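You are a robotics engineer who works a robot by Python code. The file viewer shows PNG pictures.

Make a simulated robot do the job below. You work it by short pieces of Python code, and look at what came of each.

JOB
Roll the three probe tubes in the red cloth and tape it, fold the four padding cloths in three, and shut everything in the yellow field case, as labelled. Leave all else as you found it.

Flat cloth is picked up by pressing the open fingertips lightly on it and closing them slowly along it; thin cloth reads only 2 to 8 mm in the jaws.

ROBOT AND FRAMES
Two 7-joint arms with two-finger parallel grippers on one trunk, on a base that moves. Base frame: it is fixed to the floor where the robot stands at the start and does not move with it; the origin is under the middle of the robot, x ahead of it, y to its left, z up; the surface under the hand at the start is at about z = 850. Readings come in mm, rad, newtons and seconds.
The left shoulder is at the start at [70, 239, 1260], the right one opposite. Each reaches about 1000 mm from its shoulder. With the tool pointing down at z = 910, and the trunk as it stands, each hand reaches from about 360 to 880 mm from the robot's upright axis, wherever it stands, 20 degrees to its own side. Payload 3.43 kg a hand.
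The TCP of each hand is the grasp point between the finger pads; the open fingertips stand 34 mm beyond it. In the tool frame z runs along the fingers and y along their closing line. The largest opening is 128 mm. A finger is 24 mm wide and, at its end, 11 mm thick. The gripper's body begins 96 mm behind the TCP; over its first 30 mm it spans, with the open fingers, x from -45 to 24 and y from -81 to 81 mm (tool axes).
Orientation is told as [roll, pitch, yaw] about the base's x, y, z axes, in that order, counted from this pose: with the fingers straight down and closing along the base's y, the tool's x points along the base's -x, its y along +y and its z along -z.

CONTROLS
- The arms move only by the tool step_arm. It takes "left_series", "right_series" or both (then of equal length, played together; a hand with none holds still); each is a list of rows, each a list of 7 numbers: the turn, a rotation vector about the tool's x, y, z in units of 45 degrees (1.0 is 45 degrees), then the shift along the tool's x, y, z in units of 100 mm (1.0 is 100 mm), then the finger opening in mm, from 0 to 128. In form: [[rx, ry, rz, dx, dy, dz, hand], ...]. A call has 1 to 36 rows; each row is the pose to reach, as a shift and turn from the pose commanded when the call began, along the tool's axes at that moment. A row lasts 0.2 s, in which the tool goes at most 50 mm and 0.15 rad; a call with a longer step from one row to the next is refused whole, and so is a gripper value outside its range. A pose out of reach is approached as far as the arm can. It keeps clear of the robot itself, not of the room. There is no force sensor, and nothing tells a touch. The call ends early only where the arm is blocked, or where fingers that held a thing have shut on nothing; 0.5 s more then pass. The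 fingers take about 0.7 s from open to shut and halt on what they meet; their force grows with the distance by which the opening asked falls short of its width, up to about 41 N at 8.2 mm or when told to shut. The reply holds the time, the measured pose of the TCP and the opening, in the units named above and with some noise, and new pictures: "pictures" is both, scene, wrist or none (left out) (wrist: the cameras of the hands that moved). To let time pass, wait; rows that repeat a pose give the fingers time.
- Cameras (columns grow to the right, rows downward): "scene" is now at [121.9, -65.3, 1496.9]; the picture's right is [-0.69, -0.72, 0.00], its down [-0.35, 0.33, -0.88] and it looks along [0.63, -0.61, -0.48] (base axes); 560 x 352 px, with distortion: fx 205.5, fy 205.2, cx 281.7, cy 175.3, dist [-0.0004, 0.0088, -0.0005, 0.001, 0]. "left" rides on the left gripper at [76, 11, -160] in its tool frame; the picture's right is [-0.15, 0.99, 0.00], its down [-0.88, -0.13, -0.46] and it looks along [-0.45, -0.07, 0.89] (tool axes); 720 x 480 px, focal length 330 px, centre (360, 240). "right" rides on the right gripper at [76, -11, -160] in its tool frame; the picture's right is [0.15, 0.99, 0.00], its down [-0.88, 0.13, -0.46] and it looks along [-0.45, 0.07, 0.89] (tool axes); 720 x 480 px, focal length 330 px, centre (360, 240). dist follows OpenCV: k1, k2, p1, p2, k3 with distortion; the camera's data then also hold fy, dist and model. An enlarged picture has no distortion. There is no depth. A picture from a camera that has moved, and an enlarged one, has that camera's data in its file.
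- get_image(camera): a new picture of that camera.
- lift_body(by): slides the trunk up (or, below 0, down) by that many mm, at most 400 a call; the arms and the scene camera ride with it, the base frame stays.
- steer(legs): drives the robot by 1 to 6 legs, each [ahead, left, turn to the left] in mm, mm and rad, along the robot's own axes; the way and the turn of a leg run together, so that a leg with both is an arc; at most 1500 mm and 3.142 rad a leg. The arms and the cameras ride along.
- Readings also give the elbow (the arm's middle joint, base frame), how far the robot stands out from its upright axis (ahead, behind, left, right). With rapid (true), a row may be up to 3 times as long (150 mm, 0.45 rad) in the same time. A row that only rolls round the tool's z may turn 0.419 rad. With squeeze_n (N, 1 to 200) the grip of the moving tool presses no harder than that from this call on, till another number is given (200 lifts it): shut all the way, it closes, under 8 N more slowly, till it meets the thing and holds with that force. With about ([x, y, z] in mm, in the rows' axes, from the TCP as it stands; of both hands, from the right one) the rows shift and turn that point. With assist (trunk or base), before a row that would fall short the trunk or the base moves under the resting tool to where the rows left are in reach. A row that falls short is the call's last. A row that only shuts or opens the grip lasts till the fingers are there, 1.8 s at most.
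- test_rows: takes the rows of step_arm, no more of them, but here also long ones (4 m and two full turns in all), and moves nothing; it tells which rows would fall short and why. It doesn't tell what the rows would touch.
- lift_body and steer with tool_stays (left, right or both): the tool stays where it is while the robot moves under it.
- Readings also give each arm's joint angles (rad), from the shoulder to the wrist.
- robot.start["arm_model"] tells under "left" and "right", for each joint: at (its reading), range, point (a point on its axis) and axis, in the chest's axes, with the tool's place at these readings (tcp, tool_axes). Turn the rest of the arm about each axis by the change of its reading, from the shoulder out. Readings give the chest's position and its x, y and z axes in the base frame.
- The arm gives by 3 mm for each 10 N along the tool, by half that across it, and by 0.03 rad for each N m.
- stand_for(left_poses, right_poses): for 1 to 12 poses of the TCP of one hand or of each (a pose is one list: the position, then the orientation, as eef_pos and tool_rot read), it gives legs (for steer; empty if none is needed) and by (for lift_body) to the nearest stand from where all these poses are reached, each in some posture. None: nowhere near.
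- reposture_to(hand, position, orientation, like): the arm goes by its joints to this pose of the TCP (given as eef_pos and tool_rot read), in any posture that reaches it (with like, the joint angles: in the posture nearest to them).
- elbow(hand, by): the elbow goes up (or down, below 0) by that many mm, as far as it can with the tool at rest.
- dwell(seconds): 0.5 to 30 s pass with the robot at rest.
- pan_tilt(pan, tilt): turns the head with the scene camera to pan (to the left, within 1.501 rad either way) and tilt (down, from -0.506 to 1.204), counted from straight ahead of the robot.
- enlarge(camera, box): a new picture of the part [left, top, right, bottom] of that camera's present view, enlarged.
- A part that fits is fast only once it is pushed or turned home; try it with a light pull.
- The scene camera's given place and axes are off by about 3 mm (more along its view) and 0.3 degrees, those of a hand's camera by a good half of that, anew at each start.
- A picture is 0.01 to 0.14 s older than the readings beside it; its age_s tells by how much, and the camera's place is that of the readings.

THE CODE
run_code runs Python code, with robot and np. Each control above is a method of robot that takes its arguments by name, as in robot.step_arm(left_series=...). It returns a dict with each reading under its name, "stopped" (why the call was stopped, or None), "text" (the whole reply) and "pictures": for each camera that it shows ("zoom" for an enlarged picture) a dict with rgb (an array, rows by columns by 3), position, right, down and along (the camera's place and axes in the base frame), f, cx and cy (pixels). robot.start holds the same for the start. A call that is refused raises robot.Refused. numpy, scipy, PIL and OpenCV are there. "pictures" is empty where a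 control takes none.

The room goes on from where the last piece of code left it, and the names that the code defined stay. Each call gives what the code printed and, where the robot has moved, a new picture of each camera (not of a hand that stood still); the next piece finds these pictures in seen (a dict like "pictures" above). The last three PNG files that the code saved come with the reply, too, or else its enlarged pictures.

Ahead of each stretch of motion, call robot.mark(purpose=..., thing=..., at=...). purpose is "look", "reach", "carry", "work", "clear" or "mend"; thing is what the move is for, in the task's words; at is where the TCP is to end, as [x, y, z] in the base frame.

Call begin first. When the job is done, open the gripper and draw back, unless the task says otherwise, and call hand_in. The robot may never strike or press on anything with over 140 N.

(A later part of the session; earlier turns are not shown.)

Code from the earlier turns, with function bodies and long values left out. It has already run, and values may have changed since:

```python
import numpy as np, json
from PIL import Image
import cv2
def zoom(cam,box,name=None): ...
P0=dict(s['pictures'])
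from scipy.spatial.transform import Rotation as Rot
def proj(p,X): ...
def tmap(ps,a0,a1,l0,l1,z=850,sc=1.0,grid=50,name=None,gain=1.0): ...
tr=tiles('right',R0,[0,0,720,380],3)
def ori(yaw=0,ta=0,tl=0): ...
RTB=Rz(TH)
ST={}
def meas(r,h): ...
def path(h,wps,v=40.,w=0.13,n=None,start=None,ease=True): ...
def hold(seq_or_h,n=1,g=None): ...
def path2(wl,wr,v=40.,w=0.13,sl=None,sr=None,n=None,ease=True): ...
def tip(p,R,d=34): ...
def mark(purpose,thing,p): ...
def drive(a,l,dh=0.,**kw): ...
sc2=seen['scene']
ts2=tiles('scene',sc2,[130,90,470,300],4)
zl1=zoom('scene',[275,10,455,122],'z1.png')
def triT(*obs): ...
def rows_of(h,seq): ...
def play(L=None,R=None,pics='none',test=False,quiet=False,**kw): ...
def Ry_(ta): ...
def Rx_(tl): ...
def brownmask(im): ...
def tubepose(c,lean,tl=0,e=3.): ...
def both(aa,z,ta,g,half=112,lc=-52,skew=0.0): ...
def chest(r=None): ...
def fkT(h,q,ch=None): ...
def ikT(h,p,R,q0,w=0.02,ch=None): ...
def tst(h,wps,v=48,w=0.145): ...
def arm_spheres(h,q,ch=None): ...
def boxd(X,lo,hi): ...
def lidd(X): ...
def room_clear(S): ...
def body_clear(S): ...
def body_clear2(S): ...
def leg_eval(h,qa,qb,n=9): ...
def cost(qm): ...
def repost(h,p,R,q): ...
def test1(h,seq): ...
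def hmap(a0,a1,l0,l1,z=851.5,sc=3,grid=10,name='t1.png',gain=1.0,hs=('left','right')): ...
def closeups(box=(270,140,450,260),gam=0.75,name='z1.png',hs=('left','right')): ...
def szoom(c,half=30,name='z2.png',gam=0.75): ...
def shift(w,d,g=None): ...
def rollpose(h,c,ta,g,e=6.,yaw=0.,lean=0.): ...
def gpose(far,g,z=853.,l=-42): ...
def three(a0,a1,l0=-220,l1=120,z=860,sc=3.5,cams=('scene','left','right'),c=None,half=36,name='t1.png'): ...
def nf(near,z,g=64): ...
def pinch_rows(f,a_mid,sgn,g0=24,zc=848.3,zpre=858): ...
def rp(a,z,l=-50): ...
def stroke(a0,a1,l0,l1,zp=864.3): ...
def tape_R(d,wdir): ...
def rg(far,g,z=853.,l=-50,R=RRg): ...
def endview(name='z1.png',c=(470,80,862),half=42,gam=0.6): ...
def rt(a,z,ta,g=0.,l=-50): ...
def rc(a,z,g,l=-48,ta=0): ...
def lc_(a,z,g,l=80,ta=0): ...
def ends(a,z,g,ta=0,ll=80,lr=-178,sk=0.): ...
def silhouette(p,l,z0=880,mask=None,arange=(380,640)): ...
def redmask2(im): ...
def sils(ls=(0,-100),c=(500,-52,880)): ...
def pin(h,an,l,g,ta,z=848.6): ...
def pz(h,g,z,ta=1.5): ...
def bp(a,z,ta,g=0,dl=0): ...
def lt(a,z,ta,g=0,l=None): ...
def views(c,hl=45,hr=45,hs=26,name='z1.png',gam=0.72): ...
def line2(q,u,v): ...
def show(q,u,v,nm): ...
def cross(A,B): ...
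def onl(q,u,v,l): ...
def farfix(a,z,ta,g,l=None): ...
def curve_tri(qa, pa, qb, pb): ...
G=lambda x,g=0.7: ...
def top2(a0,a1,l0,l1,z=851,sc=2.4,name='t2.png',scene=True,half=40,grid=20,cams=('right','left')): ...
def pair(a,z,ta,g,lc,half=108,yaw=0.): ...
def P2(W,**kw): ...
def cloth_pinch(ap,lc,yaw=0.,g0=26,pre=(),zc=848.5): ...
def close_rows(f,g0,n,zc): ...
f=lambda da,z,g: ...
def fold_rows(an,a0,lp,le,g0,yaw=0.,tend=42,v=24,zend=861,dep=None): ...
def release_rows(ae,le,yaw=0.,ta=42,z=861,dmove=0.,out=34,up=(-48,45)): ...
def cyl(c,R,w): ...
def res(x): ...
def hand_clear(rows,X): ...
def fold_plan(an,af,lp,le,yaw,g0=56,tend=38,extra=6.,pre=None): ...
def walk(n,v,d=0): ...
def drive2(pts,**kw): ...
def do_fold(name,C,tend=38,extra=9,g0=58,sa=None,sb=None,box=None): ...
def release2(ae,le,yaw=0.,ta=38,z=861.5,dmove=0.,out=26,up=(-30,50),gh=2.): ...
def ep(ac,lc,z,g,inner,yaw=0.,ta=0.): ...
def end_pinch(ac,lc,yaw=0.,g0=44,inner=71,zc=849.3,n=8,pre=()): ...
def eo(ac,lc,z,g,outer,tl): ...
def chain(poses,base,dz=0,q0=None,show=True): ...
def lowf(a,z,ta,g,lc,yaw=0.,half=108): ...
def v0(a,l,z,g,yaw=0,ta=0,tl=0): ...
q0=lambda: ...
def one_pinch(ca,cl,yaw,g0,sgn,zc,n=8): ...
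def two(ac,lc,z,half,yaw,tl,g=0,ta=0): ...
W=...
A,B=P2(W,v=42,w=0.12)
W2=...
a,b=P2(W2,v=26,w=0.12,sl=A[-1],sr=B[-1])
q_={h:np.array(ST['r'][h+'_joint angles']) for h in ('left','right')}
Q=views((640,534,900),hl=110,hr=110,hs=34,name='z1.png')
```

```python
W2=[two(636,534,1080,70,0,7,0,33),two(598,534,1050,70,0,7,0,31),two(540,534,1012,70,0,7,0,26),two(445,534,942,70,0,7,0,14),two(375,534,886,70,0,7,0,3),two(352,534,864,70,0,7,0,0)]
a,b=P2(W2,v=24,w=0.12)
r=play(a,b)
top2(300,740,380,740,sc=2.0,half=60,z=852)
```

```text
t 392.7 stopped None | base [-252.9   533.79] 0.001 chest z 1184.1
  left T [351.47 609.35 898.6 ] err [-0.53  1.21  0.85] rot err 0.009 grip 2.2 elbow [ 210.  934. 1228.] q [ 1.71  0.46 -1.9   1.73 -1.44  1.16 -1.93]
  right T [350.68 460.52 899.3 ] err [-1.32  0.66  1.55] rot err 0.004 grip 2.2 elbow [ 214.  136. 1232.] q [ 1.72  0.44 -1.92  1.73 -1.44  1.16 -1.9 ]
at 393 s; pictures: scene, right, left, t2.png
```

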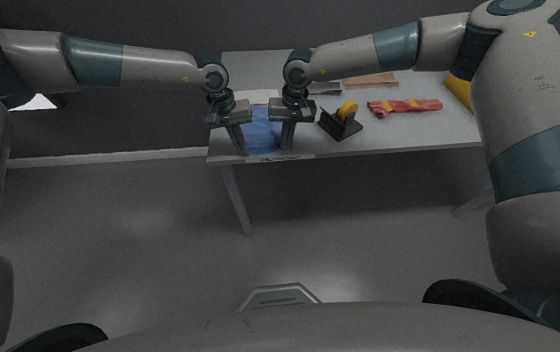

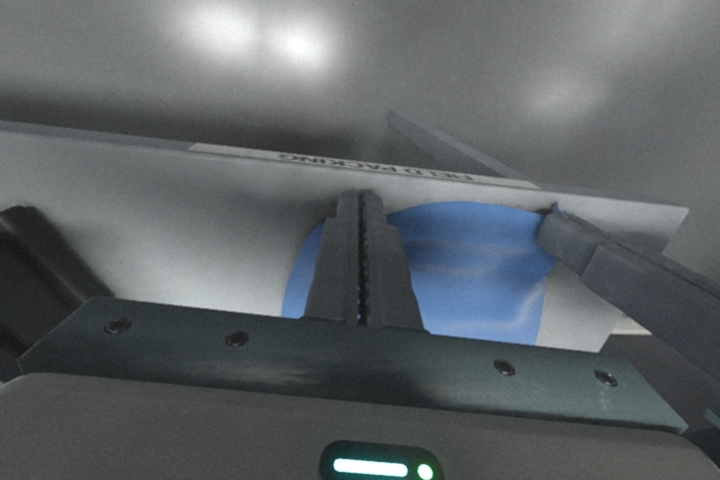

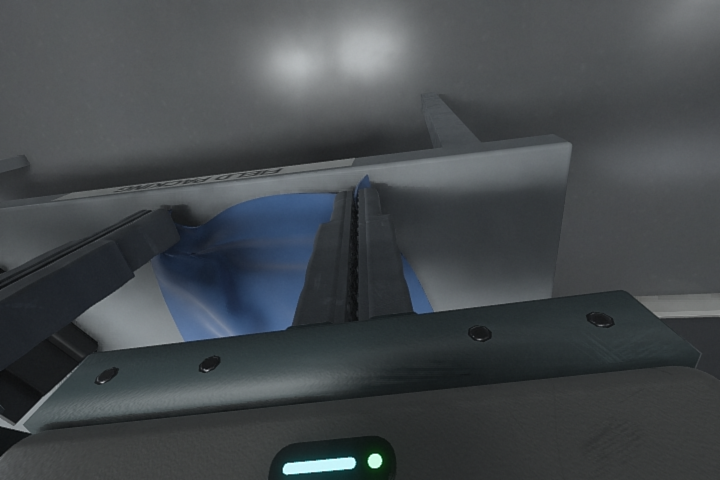

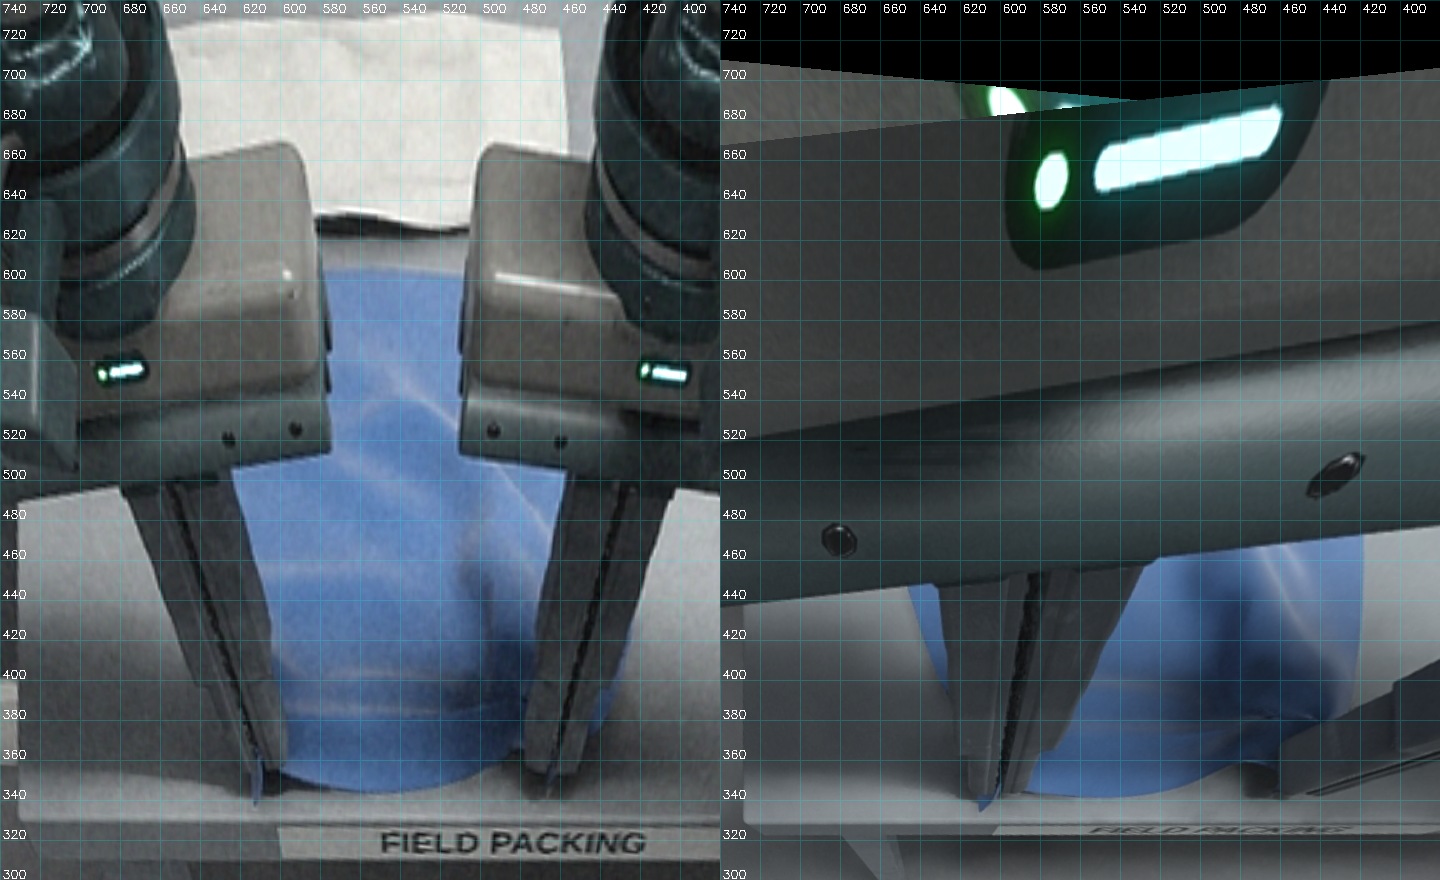

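```python
rows=[eo(352,534,856,0,70,7),eo(351,534,850.3,0,70,7)]
for g,o in ((8,77),(16,85),(25,94),(34,103),(43,112),(52,121)): rows.append(eo(350,534,850.0,g,o,7))
A=[w[0] for w in rows]; B=[w[1] for w in rows]
a,b=P2([eo(350,534,862,52,123,7),eo(350,534,885,52,125,5)],v=16,sl=A[-1],sr=B[-1])
mark('mend','blue padding cloth',a[-1][0])
r=play(A+a,B+b)
top2(300,640,380,700,sc=2.3,half=60,z=852)
```

```text
t 396.1 stopped None | base [-252.9   533.79] 0.001 chest z 1184.4
  left T [349.36 637.14 922.  ] err [-0.64  1.08  0.86] rot err 0.006 grip 51.5 elbow [ 199.  953. 1243.] q [ 1.75  0.51 -1.9   1.77 -1.43  1.22 -1.94]
  right T [348.93 432.77 922.2 ] err [-1.07  0.84  1.06] rot err 0.002 grip 52.5 elbow [ 204.  117. 1250.] q [ 1.76  0.49 -1.92  1.76 -1.42  1.21 -1.93]
at 396 s; pictures: scene, right, left, t2.png
```

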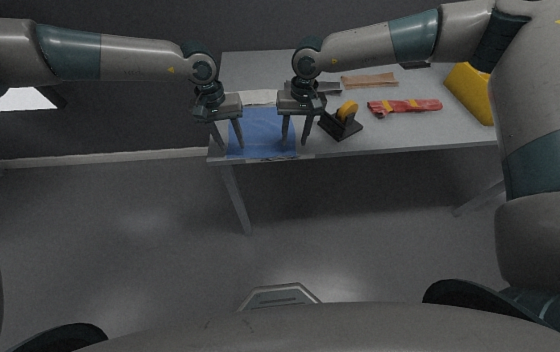

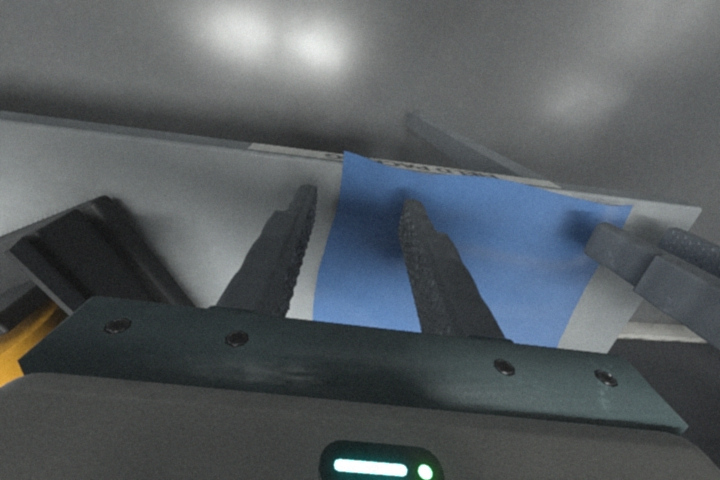

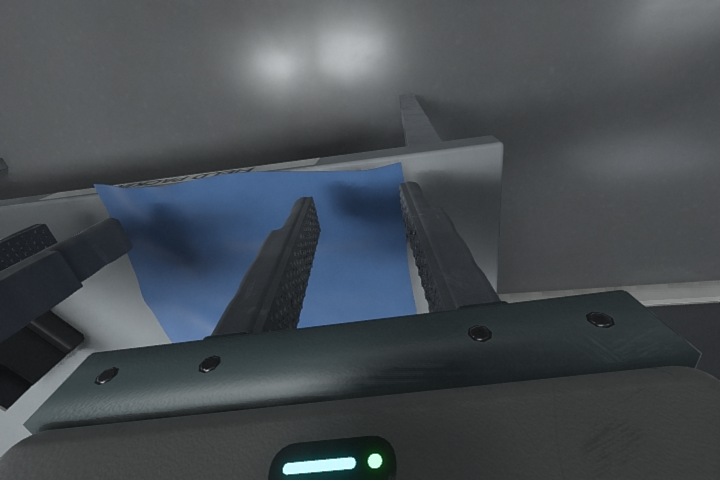

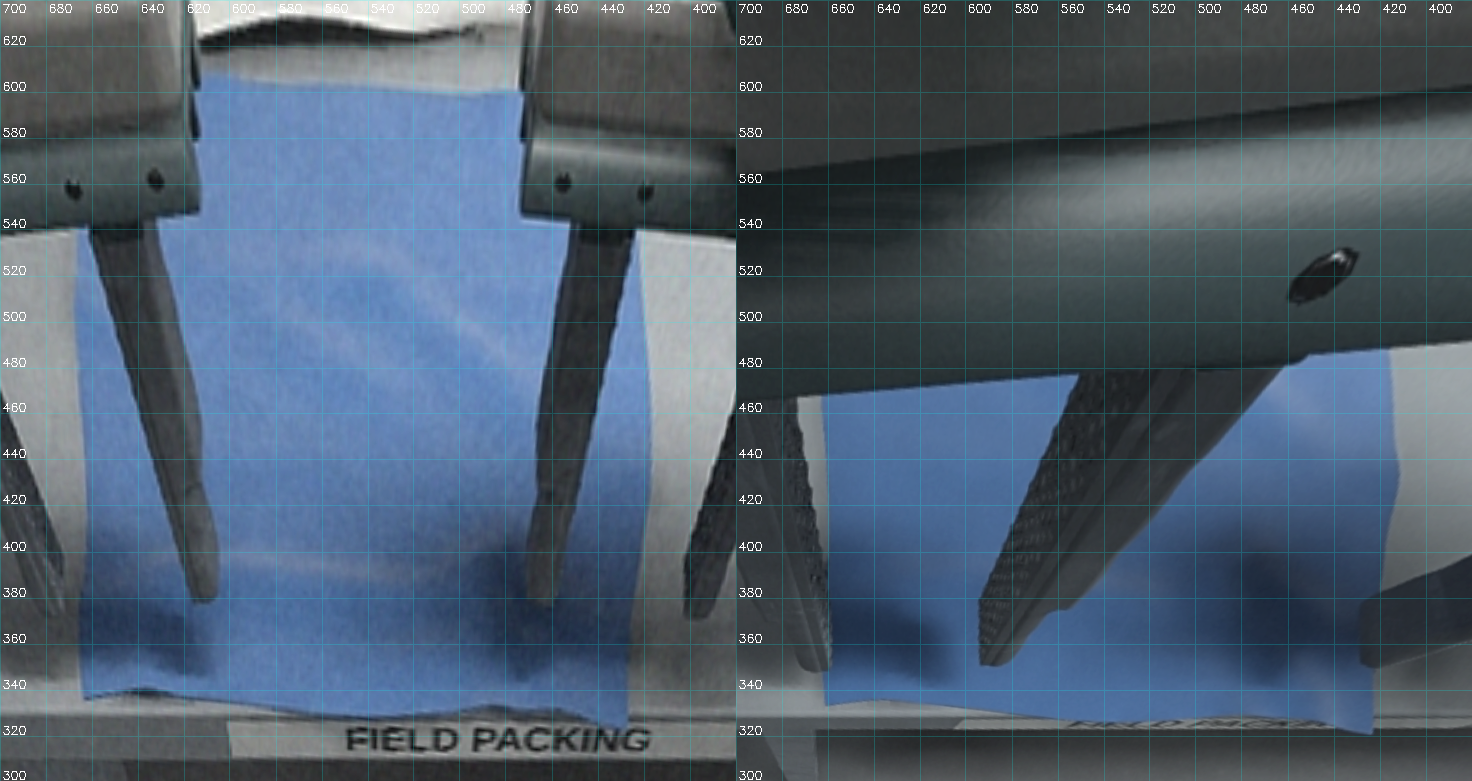

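```python
Cb=dict(an=327,af=602,lp=541,le=541,yaw=-2.0)
ap=Cb['an']+(Cb['af']-Cb['an'])*2/3+2
def hp(a,z,g,lc,half,yw,yaw=0):
    out=[]
    for s in (1,-1):
        R=ori(yaw+s*yw); out.append((tip((a,lc+s*half,z),R),R,g))
    return out
w=pair(ap,880,0,58,541,108,-2.0); print(w[0][0],w[1][0], Rot.from_matrix(w[0][1]@ori(0).T).as_rotvec(),Rot.from_matrix(w[1][1]@ori(0).T).as_rotvec())
W=[hp(400,905,55,538,116,30),hp(460,905,58,540,116,62,-1),pair(ap,880,0,58,541,108,-2.0)]
A,B=P2(W,v=40,w=0.14)
t=play(A,B,test=True)
if 'every row' in t['text']:
    mark('reach','blue padding cloth',w[0][0]); r=play(A,B)
    top2(300,640,380,700,sc=2.3,half=60,z=852)
```

```text
[516.1  648.93 914.  ] [508.56 433.07 914.  ] [0.   0.   1.54] [-0.   -0.   -1.61]
13 rows: every row is in reach
t 399.2 stopped None | base [-252.9   533.79] 0.001 chest z 1184.2
  left T [516.19 649.81 914.5 ] err [0.09 0.87 0.5 ] rot err 0.009 grip 57.6 elbow [ 237.  839. 1225.] q [ 1.7   0.23 -1.98  0.99 -1.25  1.32 -0.91]
  right T [507.69 433.99 914.5 ] err [-0.87  0.92  0.5 ] rot err 0.003 grip 58.2 elbow [ 239.  236. 1233.] q [ 1.72  0.2  -2.01  1.02 -1.22  1.3  -0.8 ]
at 399 s; pictures: scene, right, left, t2.png
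```

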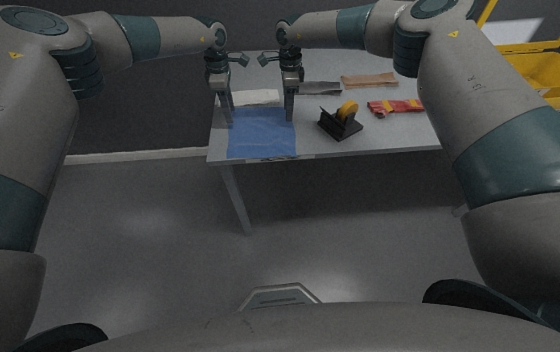

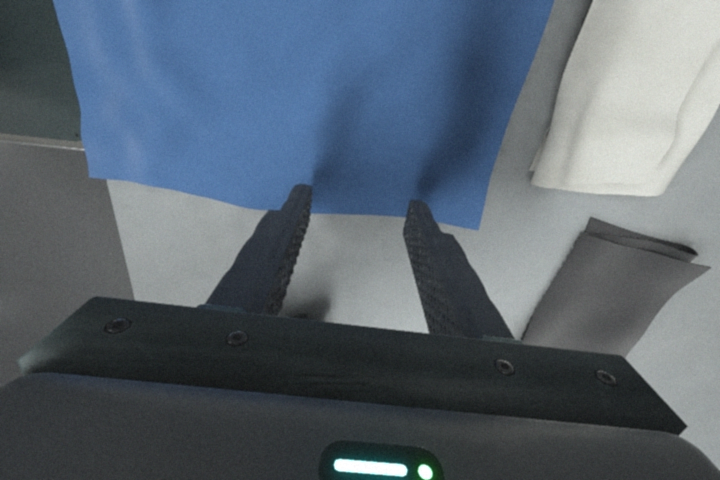

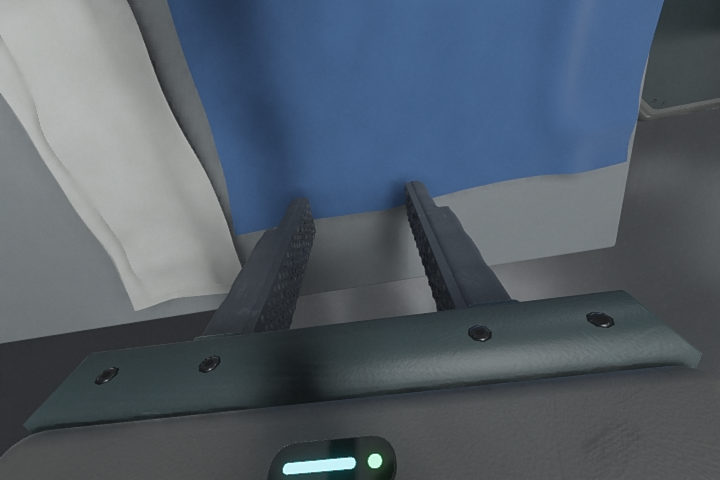

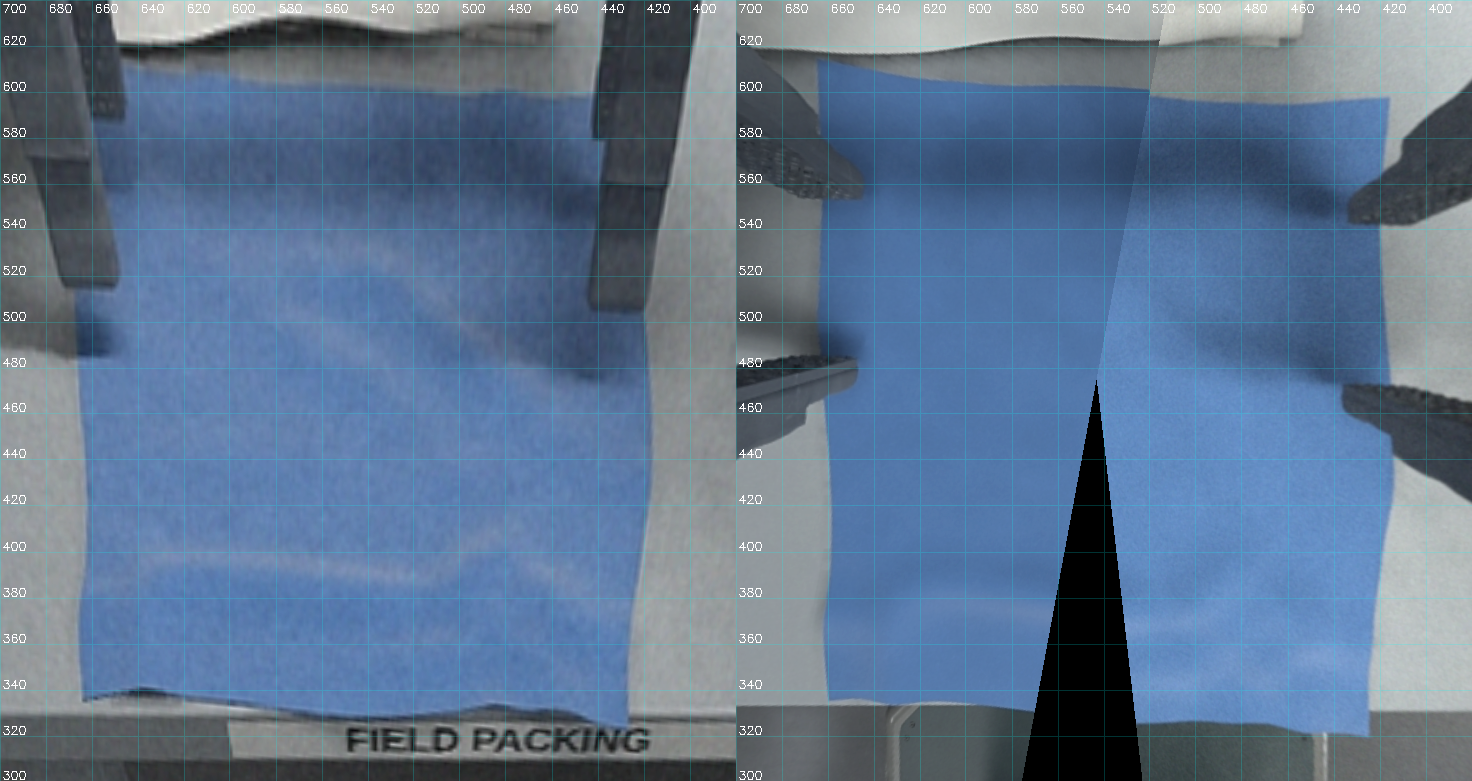

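```python
p=robot.get_image(camera='right')['pictures']['right']
pm,Rm=meas(ST['r'],'right')
# rectify the plane x=+12 of the tool (face towards the camera)
sc=5; ys=np.arange(-70,70,1/sc); zs=np.arange(-100,45,1/sc)
Y,Z=np.meshgrid(ys,zs)
X=(pm[None,:]+np.stack([np.full(Y.size,12.),Y.ravel(),Z.ravel()],1)@Rm.T)@RTB.T
q=zoom('right',[150.,150.,570.,430.])
uv=(proj(q,X)-0.5).astype(np.float32)
im=cv2.remap(q['rgb'],uv[:,0].reshape(Y.shape),uv[:,1].reshape(Y.shape),cv2.INTER_LINEAR)
im=(255*(im/255.)**0.6).astype(np.uint8).copy()
for y in range(-60,70,10):
    cv2.line(im,(int((y+70)*sc),0),(int((y+70)*sc),im.shape[0]),(0,255,255),1); cv2.putText(im,str(y),(int((y+70)*sc)+2,12),0,0.4,(255,255,255),1)
for z in range(-100,45,20):
    cv2.line(im,(0,int((z+100)*sc)),(im.shape[1],int((z+100)*sc)),(0,255,255),1); cv2.putText(im,str(z),(2,int((z+100)*sc)-2),0,0.4,(255,255,255),1)
Image.fromarray(im).save('f.png')
# earlier pictures of the case
found=[]
for k,v in list(globals().items()):
    if isinstance(v,(dict,list,tuple)) and not k.startswith('_') and k!='found': walk(k,v)
for f_ in found: print(f_[:6])
```

```text
('seen.scene', -6, -0.82, (352, 560), 206, array([-124.,  523., 1384.]))
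('seen.right', -84, -0.89, (480, 720), 330, array([ 498.,  511., 1074.]))
('seen.left', 79, -0.89, (480, 720), 330, array([ 502.,  576., 1075.]))
('p', -84, -0.89, (480, 720), 330, array([ 498.,  511., 1074.]))
('z1', 10, -0.82, (350, 560), 1282, array([ 126.,   26., 1460.]))
('z2', 10, -0.82, (350, 560), 576, array([ 126.,   26., 1460.]))
('z3', 8, -0.89, (480, 720), 660, array([ 445.,   30., 1508.]))
('P0.scene', -28, -0.48, (352, 560), 206, array([ 135.,  -29., 1497.]))
('P0.right', 24, -0.89, (480, 720), 330, array([ 550., -449., 1503.]))
('P0.left', 8, -0.89, (480, 720), 330, array([ 445.,   30., 1508.]))
('sc1', 10, -0.82, (352, 560), 206, array([ 126.,   26., 1460.]))
('zA', 10, -0.82, (350, 560), 449, array([ 126.,   26., 1460.]))
('zB', 10, -0.82, (350, 560), 359, array([ 126.,   26., 1460.]))
('L0', 8, -0.89, (480, 720), 330, array([ 445.,   30., 1508.]))
('obs[0][0]', -6, -0.82, (350, 560), 997, array([ 239.,  293., 1386.]))
('obs[1][0]', -6, -0.82, (350, 560), 997, array([ 239.,  293., 1386.]))
('obs[2][0]', -6, -0.82, (350, 560), 997, array([ 239.,  293., 1386.]))
('obs[3][0]', -5, -0.82, (350, 560), 1056, array([  44.,  -61., 1386.]))
('obs[4][0]', -5, -0.82, (350, 560), 1056, array([  44.,  -61., 1386.]))
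('obs[5][0]', -5, -0.82, (350, 560), 1056, array([  44.,  -61., 1386.]))
('pb', 10, -0.82, (352, 560), 206, array([ 126.,   26., 1460.]))
('zt', 10, -0.82, (350, 560), 1437, array([ 126.,   26., 1460.]))
('za', 176, -0.89, (480, 720), 1979, array([ 992., -210., 1062.]))
('zb', -5, -0.81, (350, 560), 1122, array([ 143.,  -62., 1460.]))
('ts[0]', 10, -0.82, (350, 560), 815, array([ 126.,   26., 1460.]))
('ts[1]', 10, -0.82, (350, 560), 816, array([ 126.,   26., 1460.]))
('ts[2]', 10, -0.82, (350, 560), 815, array([ 126.,   26., 1460.]))
('ts[3]', 10, -0.82, (350, 560), 818, array([ 126.,   26., 1460.]))
('ts[4]', 10, -0.82, (350, 560), 816, array([ 126.,   26., 1460.]))
('ts[5]', 10, -0.82, (350, 560), 816, array([ 126.,   26., 1460.]))
('ts[6]', 10, -0.82, (350, 560), 816, array([ 126.,   26., 1460.]))
('ts[7]', 10, -0.82, (350, 560), 816, array([ 126.,   26., 1460.]))
('ts[8]', 10, -0.82, (350, 560), 815, array([ 126.,   26., 1460.]))
('ts[9]', 10, -0.82, (350, 560), 814, array([ 126.,   26., 1460.]))
('ts[10]', 10, -0.82, (350, 560), 819, array([ 126.,   26., 1460.]))
('ts[11]', 10, -0.82, (350, 560), 814, array([ 126.,   26., 1460.]))
('tr[0]', 25, -0.89, (480, 720), 990, array([ 550., -449., 1503.]))
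('tr[1]', 25, -0.89, (480, 720), 990, array([ 550., -449., 1503.]))
('tr[2]', 25, -0.89, (480, 720), 990, array([ 550., -449., 1503.]))
('tr[3]', 25, -0.89, (480, 720), 990, array([ 550., -449., 1503.]))
('tr[4]', 25, -0.89, (480, 720), 990, array([ 550., -449., 1503.]))
('tr[5]', 25, -0.89, (480, 720), 990, array([ 550., -449., 1503.]))
('tr[6]', 25, -0.89, (480, 720), 990, array([ 550., -449., 1503.]))
('tr[7]', 25, -0.89, (480, 720), 990, array([ 550., -449., 1503.]))
('tr[8]', 25, -0.89, (480, 720), 990, array([ 550., -449., 1503.]))
('tr[9]', 25, -0.89, (480, 720), 990, array([ 550., -449., 1503.]))
('tr[10]', 25, -0.89, (480, 720), 990, array([ 550., -449., 1503.]))
('tr[11]', 25, -0.89, (480, 720), 990, array([ 550., -449., 1503.]))
('tl[0]', 8, -0.89, (480, 720), 990, array([ 445.,   30., 1508.]))
('tl[1]', 8, -0.89, (480, 720), 990, array([ 445.,   30., 1508.]))
('tl[2]', 8, -0.89, (480, 720), 990, array([ 445.,   30., 1508.]))
('tl[3]', 8, -0.89, (480, 720), 990, array([ 445.,   30., 1508.]))
('tl[4]', 8, -0.89, (480, 720), 990, array([ 445.,   30., 1508.]))
('tl[5]', 8, -0.89, (480, 720), 990, array([ 445.,   30., 1508.]))
('tl[6]', 8, -0.89, (480, 720), 990, array([ 445.,   30., 1508.]))
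('tl[7]', 8, -0.89, (480, 720), 990, array([ 445.,   30., 1508.]))
('tl[8]', 8, -0.89, (480, 720), 990, array([ 445.,   30., 1508.]))
('tl[9]', 8, -0.89, (480, 720), 990, array([ 445.,   30., 1508.]))
('tl[10]', 8, -0.89, (480, 720), 990, array([ 445.,   30., 1508.]))
('tl[11]', 8, -0.89, (480, 720), 990, array([ 445.,   30., 1508.]))
('zr', 25, -0.89, (480, 720), 1218, array([ 550., -449., 1503.]))
('zs2', 10, -0.82, (350, 560), 1328, array([ 126.,   26., 1460.]))
('zl2', -5, -0.82, (350, 560), 718, array([ 250., -238., 1460.]))
('zz', 8, -0.89, (480, 720), 1979, array([ 445.,   30., 1508.]))
('sc0', -28, -0.48, (352, 560), 206, array([ 135.,  -29., 1497.]))
('q', -84, -0.89, (480, 720), 566, array([ 498.,  511., 1074.]))
('sc2', -5, -0.82, (352, 560), 206, array([ 250., -238., 1460.]))
('L1', -8, -0.89, (480, 720), 330, array([ 559., -322., 1508.]))
('R1', 9, -0.89, (480, 720), 330, array([ 529., -811., 1503.]))
('ts2[0]', -5, -0.82, (350, 560), 816, array([ 250., -238., 1460.]))
('ts2[1]', -5, -0.82, (350, 560), 816, array([ 250., -238., 1460.]))
('ts2[2]', -5, -0.82, (350, 560), 820, array([ 250., -238., 1460.]))
('ts2[3]', -5, -0.82, (350, 560), 816, array([ 250., -238., 1460.]))
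('ts2[4]', -5, -0.82, (350, 560), 816, array([ 250., -238., 1460.]))
('ts2[5]', -5, -0.82, (350, 560), 819, array([ 250., -238., 1460.]))
('ts2[6]', -5, -0.82, (350, 560), 818, array([ 250., -238., 1460.]))
('ts2[7]', -5, -0.82, (350, 560), 818, array([ 250., -238., 1460.]))
('ts2[8]', -5, -0.82, (350, 560), 812, array([ 250., -238., 1460.]))
('zl1', -5, -0.82, (350, 560), 643, array([ 250., -238., 1460.]))
('zq', 80, -0.89, (480, 720), 792, array([ 483.,   41., 1153.]))
('zq2', 9, -0.89, (480, 720), 1320, array([ 529., -811., 1503.]))
('L2', 176, -0.89, (480, 720), 330, array([ 989., -209., 1118.]))
('zc', 176, -0.89, (480, 720), 2639, array([ 989., -209., 1118.]))
('zd', -5, -0.82, (350, 560), 2397, array([ 251., -238., 1460.]))
('scn', -5, -0.81, (352, 560), 206, array([ 143.,  -62., 1460.]))
('Lc', 80, -0.89, (480, 720), 330, array([ 483.,   41., 1153.]))
('qr', -133, -0.79, (480, 720), 1131, array([ 618.,   56., 1044.]))
('ql', 38, -0.68, (480, 720), 1440, array([ 375.,  -49., 1035.]))
('ps', -6, -0.82, (352, 560), 206, array([-128.,  523.,  884.]))
('pr', -82, -0.89, (480, 720), 330, array([ 664.,  -86., 1128.]))
('pl', 45, -0.77, (480, 720), 330, array([ 527.,  609., 1087.]))
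('ps_', -5, -0.82, (352, 560), 206, array([  43.,  -61., 1459.]))
('qs', -6, -0.81, (350, 560), 1634, array([  41.,  -59., 1386.]))
('q2', -6, -0.81, (350, 560), 2246, array([  41.,  -59., 1386.]))
('P.left', -27, -0.89, (480, 720), 330, array([199., 541., 195.]))
('P.right', 13, -0.86, (480, 720), 330, array([128., 344., 196.]))
('P.scene', -6, -0.81, (352, 560), 206, array([-129.,  522.,  885.]))
('Q.left', -12, -0.47, (480, 720), 720, array([ 452.,  641., 1217.]))
('Q.right', 12, -0.48, (480, 720), 720, array([ 451.,  431., 1218.]))
('Q.scene', -6, -0.82, (350, 560), 1059, array([-125.,  523., 1385.]))
('q1', -118, -0.86, (480, 720), 1760, array([ 568.,  -33., 1110.]))
('q3', -25, -0.66, (480, 720), 2828, array([ 240.,  416., 1160.]))
('d', 44, -0.75, (480, 720), 3299, array([ 403.,  -48., 1057.]))
('e', -5, -0.82, (350, 560), 3251, array([  43.,  -60., 1383.]))
('qd', -6, -0.82, (350, 560), 997, array([ 239.,  293., 1386.]))
('f_[6]', -6, -0.82, (350, 560), 997, array([ 239.,  293., 1386.]))
('qb', -6, -0.82, (350, 560), 959, array([ 239.,  293., 1388.]))
('Pl', -21, -0.88, (480, 720), 330, array([ 130.,  563., 1019.]))
('Pr', 22, -0.87, (480, 720), 330, array([ 130.,  354., 1019.]))
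('Ps', -6, -0.82, (352, 560), 206, array([-126.,  522., 1386.]))
at 399 s; pictures: f.png
```

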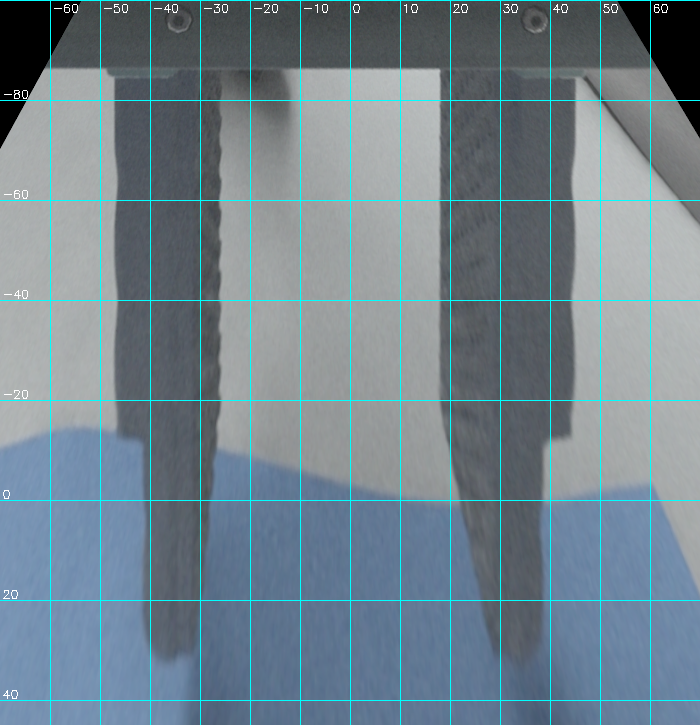

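```python
tmap([P0['right']]+tr,370,730,-730,-270,z=858,sc=1.7,grid=20,name='c1.png',gain=1.3)
tmap([sc2]+ts2,370,730,-730,-270,z=858,sc=1.7,grid=20,name='c2.png',gain=1.5)
Image.fromarray(G(zl1['rgb'],0.7)).resize((1120,700)).save('c3.png')
```

```text
at 399 s; pictures: c1.png, c2.png, c3.png
```

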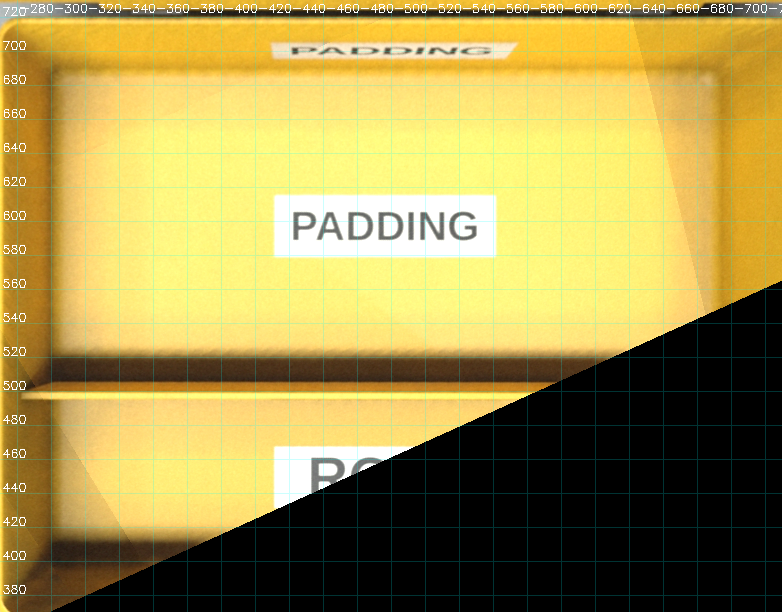

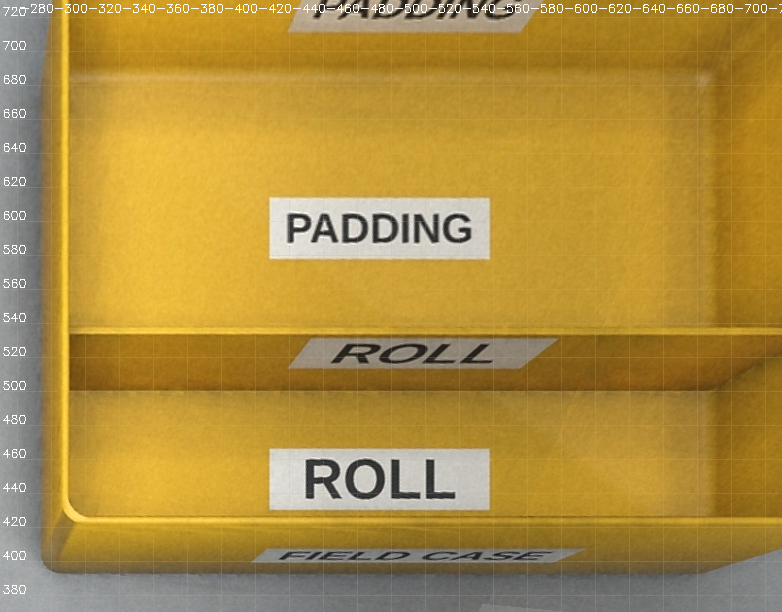

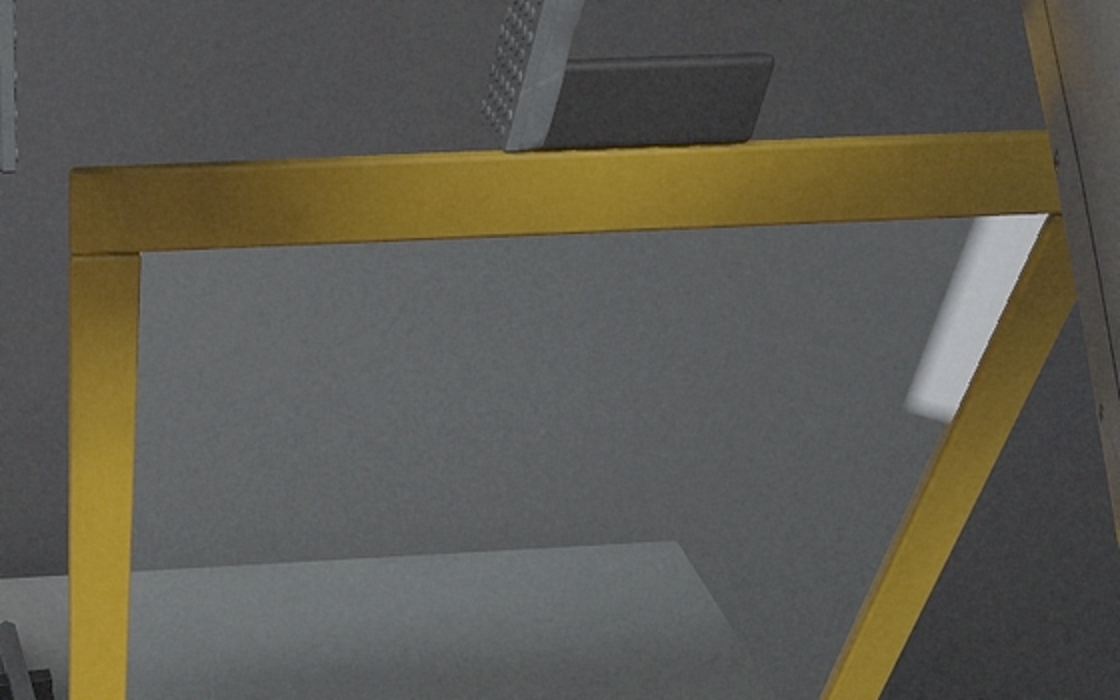

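```python
def best_z(pa,pb,box,zs,sc=2):
    out=[]
    for z in zs:
        A=tmap(pa,*box,z=z,sc=sc,grid=0).astype(float)[...,2]; B=tmap(pb,*box,z=z,sc=sc,grid=0).astype(float)[...,2]
        A=(A-A.mean())/A.std(); B=(B-B.mean())/B.std()
        s,resp=cv2.phaseCorrelate(A,B); out.append((z,round(-s[1]/sc,1),round(-s[0]/sc,1),round(resp,2)))
    return out
print(best_z([P0['right']]+tr,[sc2]+ts2,(560,635,-580,-410),[850,855,860,865]))
def case_pts():
    X=[]
    ls=np.arange(-697,-296,8.)
    for a_,z1 in ((395,958),(400,958),(688,958),(693,958),(501,910),(506,910)):
        for z in np.linspace(858,z1,14): X+=[(a_,l,z) for l in ls]
    for l in (-297,-302,-692,-697):
        for z in np.linspace(858,958,12): X+=[(a_,l,z) for a_ in np.arange(395,694,8.)]
    for s in np.arange(0,345,8.):
        X+=[(694+s*np.sin(np.radians(10)),l,962+s*np.cos(np.radians(10))) for l in ls]
    return np.array(X)
XC=case_pts()
def boxdist(Y,lo,hi): return np.linalg.norm(np.maximum(np.maximum(np.array(lo)-Y,Y-np.array(hi)),0),axis=1)
def hclear(rows,X,h='left',parts=False):
    res={}
    for p,R,g in rows:
        Y=(X-p)@R; e=max(67,g/2+18); d={}
        d['finger']=min(min(boxdist(Y*[1,s,1],(-12,g/2,-12),(12,g/2+11,34)).min(),boxdist(Y*[1,s,1],(-20,g/2,-87),(14,g/2+17,-12)).min()) for s in (1,-1))
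        d['housing']=boxdist(Y,(-46,-e,-160),(25,e,-87)).min()
        d['wrist']=np.hypot(np.maximum(np.maximum(-300-Y[:,2],Y[:,2]+150),0),np.maximum(np.hypot(Y[:,0],Y[:,1])-50,0)).min()
        d['cam']=boxdist(Y,(25,-35,-200),(102,35,-140)).min()
        for k,v in d.items(): res[k]=round(float(min(res.get(k,1e9),v)),1)
    return res if parts else min(res.values())
LC=-497; zf=856
poses=[('carry',pair(560,1135,28,0,LC,109)),('touch',pair(560,1012,24,0,LC,109)),('ph1',pair(655,zf+66,20,0,LC,109)),('arc',pair(599,zf+52,26,0,LC,109)),('end',pair(569,zf+10,30,0,LC,109)),('open',pair(574,zf+13,30,15,LC,109)),('w1',pair(562,zf+20,30,16,LC,109)),('w2',pair(548,zf+45,28,16,LC,109))]
for nm,w in poses: print(nm,hclear(w,XC,parts=True))
q_={h:np.array(ST['r'][h+'_joint angles']) for h in ('left','right')}
for ba in (-230,-170): 
    print(ba); _=chain(poses,(ba,LC),0,dict(q_))
```

```text
[(850, 2.7, 0.4, 1.13), (855, 0.2, 2.2, 1.09), (860, -2.3, 3.9, 1.11), (865, -4.9, 5.7, 1.08)]
carry {'finger': 153.3, 'housing': 183.7, 'wrist': 235.9, 'cam': 241.6}
touch {'finger': 89.1, 'housing': 143.0, 'wrist': 202.1, 'cam': 206.8}
ph1 {'finger': 22.7, 'housing': 34.2, 'wrist': 80.2, 'cam': 88.2}
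arc {'finger': 65.8, 'housing': 49.7, 'wrist': 112.0, 'cam': 128.9}
end {'finger': 15.6, 'housing': 33.4, 'wrist': 54.2, 'cam': 66.1}
open {'finger': 13.9, 'housing': 39.2, 'wrist': 59.7, 'cam': 71.9}
w1 {'finger': 6.5, 'housing': 32.3, 'wrist': 58.8, 'cam': 68.0}
w2 {'finger': 13.9, 'housing': 36.9, 'wrist': 83.9, 'cam': 87.7}
-230
carry          | [ 2.07  0.35 -1.92  1.36 -1.48  1.23 -0.58] e0/0.00 elb [ 204. -139. 1374.] | [ 2.09  0.34 -1.96  1.36 -1.45  1.21 -0.58] e0/0.00 elb [ 203. -853. 1382.]
touch          | [ 1.93  0.35 -1.98  1.4  -1.56  1.13 -0.52] e0/0.00 elb [ 228. -139. 1316.] | [ 1.95  0.34 -2.02  1.4  -1.53  1.1  -0.51] e0/0.00 elb [ 228. -853. 1325.]
ph1            | [ 1.67  0.13 -1.92  0.75 -1.46  1.13 -0.94] e0/0.00 elb [ 265. -233. 1217.] | [ 1.68  0.13 -1.96  0.75 -1.43  1.11 -0.93] e0/0.00 elb [ 266. -761. 1221.]
arc            | [ 1.73  0.31 -1.99  1.27 -1.71  1.02 -0.51] e0/0.00 elb [ 251. -157. 1240.] | [ 1.75  0.3  -2.03  1.27 -1.69  0.99 -0.5 ] e0/0.00 elb [ 252. -835. 1248.]
end            | [ 1.7   0.36 -2.02  1.46 -1.95  0.97 -0.27] e0/0.00 elb [ 247. -134. 1222.] | [ 1.72  0.35 -2.06  1.46 -1.93  0.95 -0.25] e0/0.00 elb [ 249. -856. 1231.]
open           | [ 1.7   0.36 -2.02  1.44 -1.93  0.97 -0.29] e0/0.00 elb [ 247. -136. 1223.] | [ 1.72  0.34 -2.06  1.44 -1.91  0.94 -0.27] e0/0.00 elb [ 249. -854. 1232.]
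w1             | [ 1.71  0.37 -2.02  1.5  -1.95  0.99 -0.25] e0/0.00 elb [ 245. -130. 1230.] | [ 1.74  0.36 -2.06  1.5  -1.93  0.96 -0.23] e0/0.00 elb [ 247. -861. 1239.]
w2             | [ 1.76  0.39 -2.    1.53 -1.87  1.03 -0.28] e0/0.00 elb [ 240. -124. 1248.] | [ 1.78  0.37 -2.04  1.53 -1.85  1.   -0.26] e0/0.00 elb [ 242. -867. 1257.]
-170
carry          | [ 2.12  0.43 -1.89  1.61 -1.53  1.27 -0.42] e0/0.00 elb [ 246. -107. 1384.] | [ 2.14  0.42 -1.94  1.61 -1.5   1.24 -0.41] e0/0.00 elb [ 244. -885. 1395.]
touch          | [ 1.96  0.43 -1.96  1.65 -1.63  1.17 -0.34] e0/0.00 elb [ 274. -107. 1326.] | [ 1.99  0.42 -2.01  1.64 -1.61  1.13 -0.33] e0/0.00 elb [ 273. -883. 1337.]
ph1            | [ 1.74  0.28 -1.95  1.16 -1.56  1.11 -0.66] e0/0.00 elb [ 313. -170. 1244.] | [ 1.76  0.27 -1.99  1.16 -1.53  1.09 -0.65] e0/0.00 elb [ 314. -823. 1251.]
arc            | [ 1.77  0.4  -1.99  1.54 -1.82  1.06 -0.31] e0/0.00 elb [ 299. -122. 1252.] | [ 1.79  0.38 -2.03  1.54 -1.8   1.03 -0.3 ] e0/0.00 elb [ 300. -870. 1262.]
end            | [ 1.71  0.43 -2.01  1.7  -2.06  1.06 -0.09] e0/0.00 elb [ 297. -106. 1227.] | [ 1.73  0.42 -2.05  1.7  -2.04  1.03 -0.07] e0/0.00 elb [ 299. -884. 1237.]
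open           | [ 1.71  0.43 -2.01  1.68 -2.04  1.05 -0.11] e0/0.00 elb [ 297. -108. 1228.] | [ 1.74  0.41 -2.05  1.68 -2.03  1.03 -0.09] e0/0.00 elb [ 299. -883. 1238.]
w1             | [ 1.73  0.44 -2.01  1.73 -2.05  1.07 -0.08] e0/0.00 elb [ 294. -103. 1234.] | [ 1.75  0.42 -2.05  1.73 -2.04  1.05 -0.06] e0/0.00 elb [ 297. -888. 1244.]
w2             | [ 1.77  0.45 -1.99  1.76 -1.97  1.11 -0.11] e0/0.00 elb [ 290.  -98. 1252.] | [ 1.8   0.44 -2.03  1.76 -1.95  1.08 -0.09] e0/0.00 elb [ 292. -893. 1263.]
at 399 s; pictures: none, as the robot has not moved
```

```python
ap,lp,yaw,g0=514.5,539.5,-4.0,58
u=np.array([np.cos(np.radians(yaw)),np.sin(np.radians(yaw))])
f=lambda da,z,g,ta=0: pair(ap+da*u[0],z,ta,g,lp+da*u[1],108,yaw)
A,B=P2([f(0,864,g0),f(0,848.8,g0)],v=20)
a,b=close_rows(f,g0,10,848.4); A+=a; B+=b
t=play(A,B,test=True)
if 'every row' in t['text']:
    mark('reach','blue padding cloth',A[-1][0]); r=play(A,B)
    top2(300,640,380,700,sc=2.3,half=60,z=852)
```

```text
13 rows: every row is in reach
t 402.0 stopped None | base [-252.9   533.79] 0.001 chest z 1184.2
  left T [495.83 648.99 885.3 ] err [ 1.23 -0.17  2.9 ] rot err 0.005 grip 2.2 elbow [ 236.  853. 1215.] q [ 1.68  0.27 -1.99  1.1  -1.3   1.26 -0.87]
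  right T [479.78 434.86 885.6 ] err [0.25 1.18 3.2 ] rot err 0.003 grip 8.6 elbow [ 237.  216. 1227.] q [ 1.71  0.24 -2.04  1.17 -1.27  1.23 -0.66]
at 402 s; pictures: scene, right, left, t2.png
```

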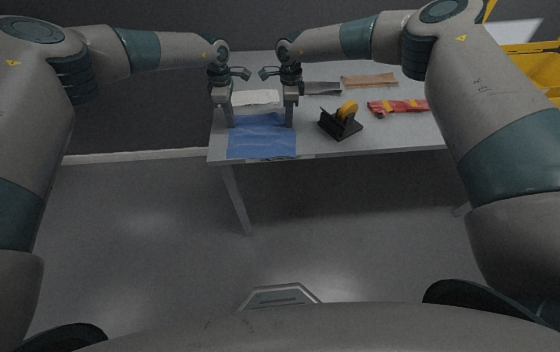

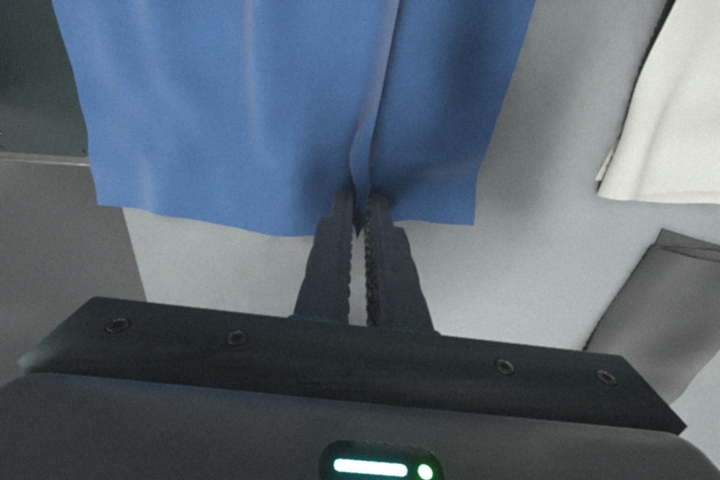

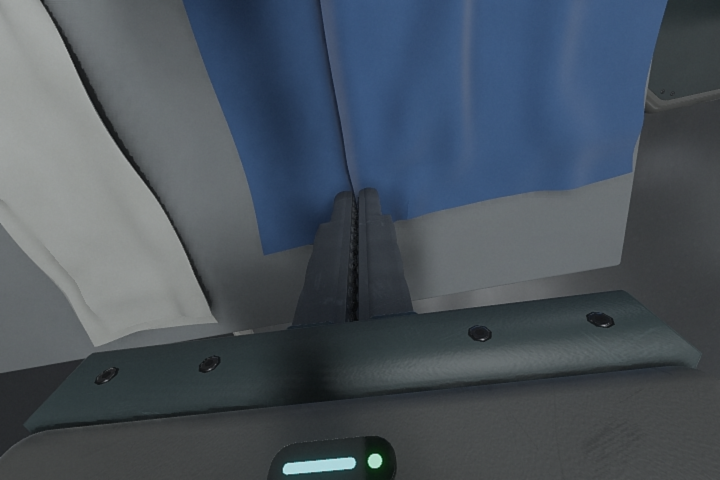

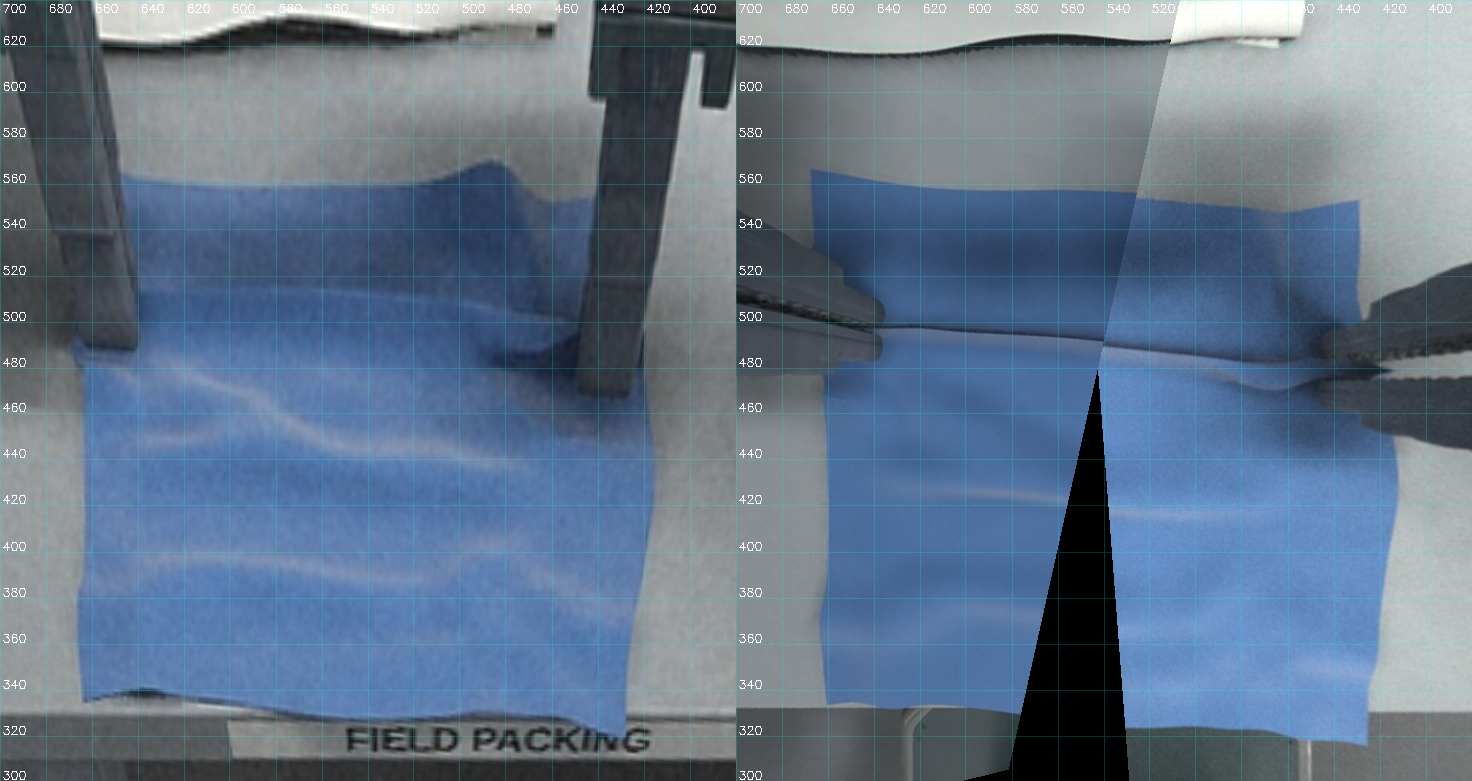

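```python
W=[pair(487,866,0,0,541.4,108,-4),pair(490,920,5,0,541,109,-3),pair(515,1020,16,0,538,109,-1),pair(548,1135,28,0,534,109,0)]
A,B=P2(W,v=32,w=0.12)
mark('carry','blue padding cloth',pair(569,866,30,0,LC,109)[0][0])
r=play(A,B)
Q=views((548,534,1050),hl=0,hr=0,hs=34,name='z1.png')
```

```text
t 404.9 stopped None | base [-252.9   533.79] 0.001 chest z 1185.4
  left T [ 531.89  644.72 1165.2 ] err [-0.15  1.72  0.18] rot err 0.006 grip 2.2 elbow [ 179.  888. 1380.] q [ 2.09  0.35 -1.95  1.35 -1.45  1.21 -0.6 ]
  right T [ 531.44  426.21 1165.9 ] err [-0.6   1.21  0.88] rot err 0.003 grip 2.6 elbow [ 179.  184. 1389.] q [ 2.11  0.32 -1.99  1.34 -1.43  1.19 -0.59]
at 405 s; pictures: scene, right, left, z1_scene.png
```

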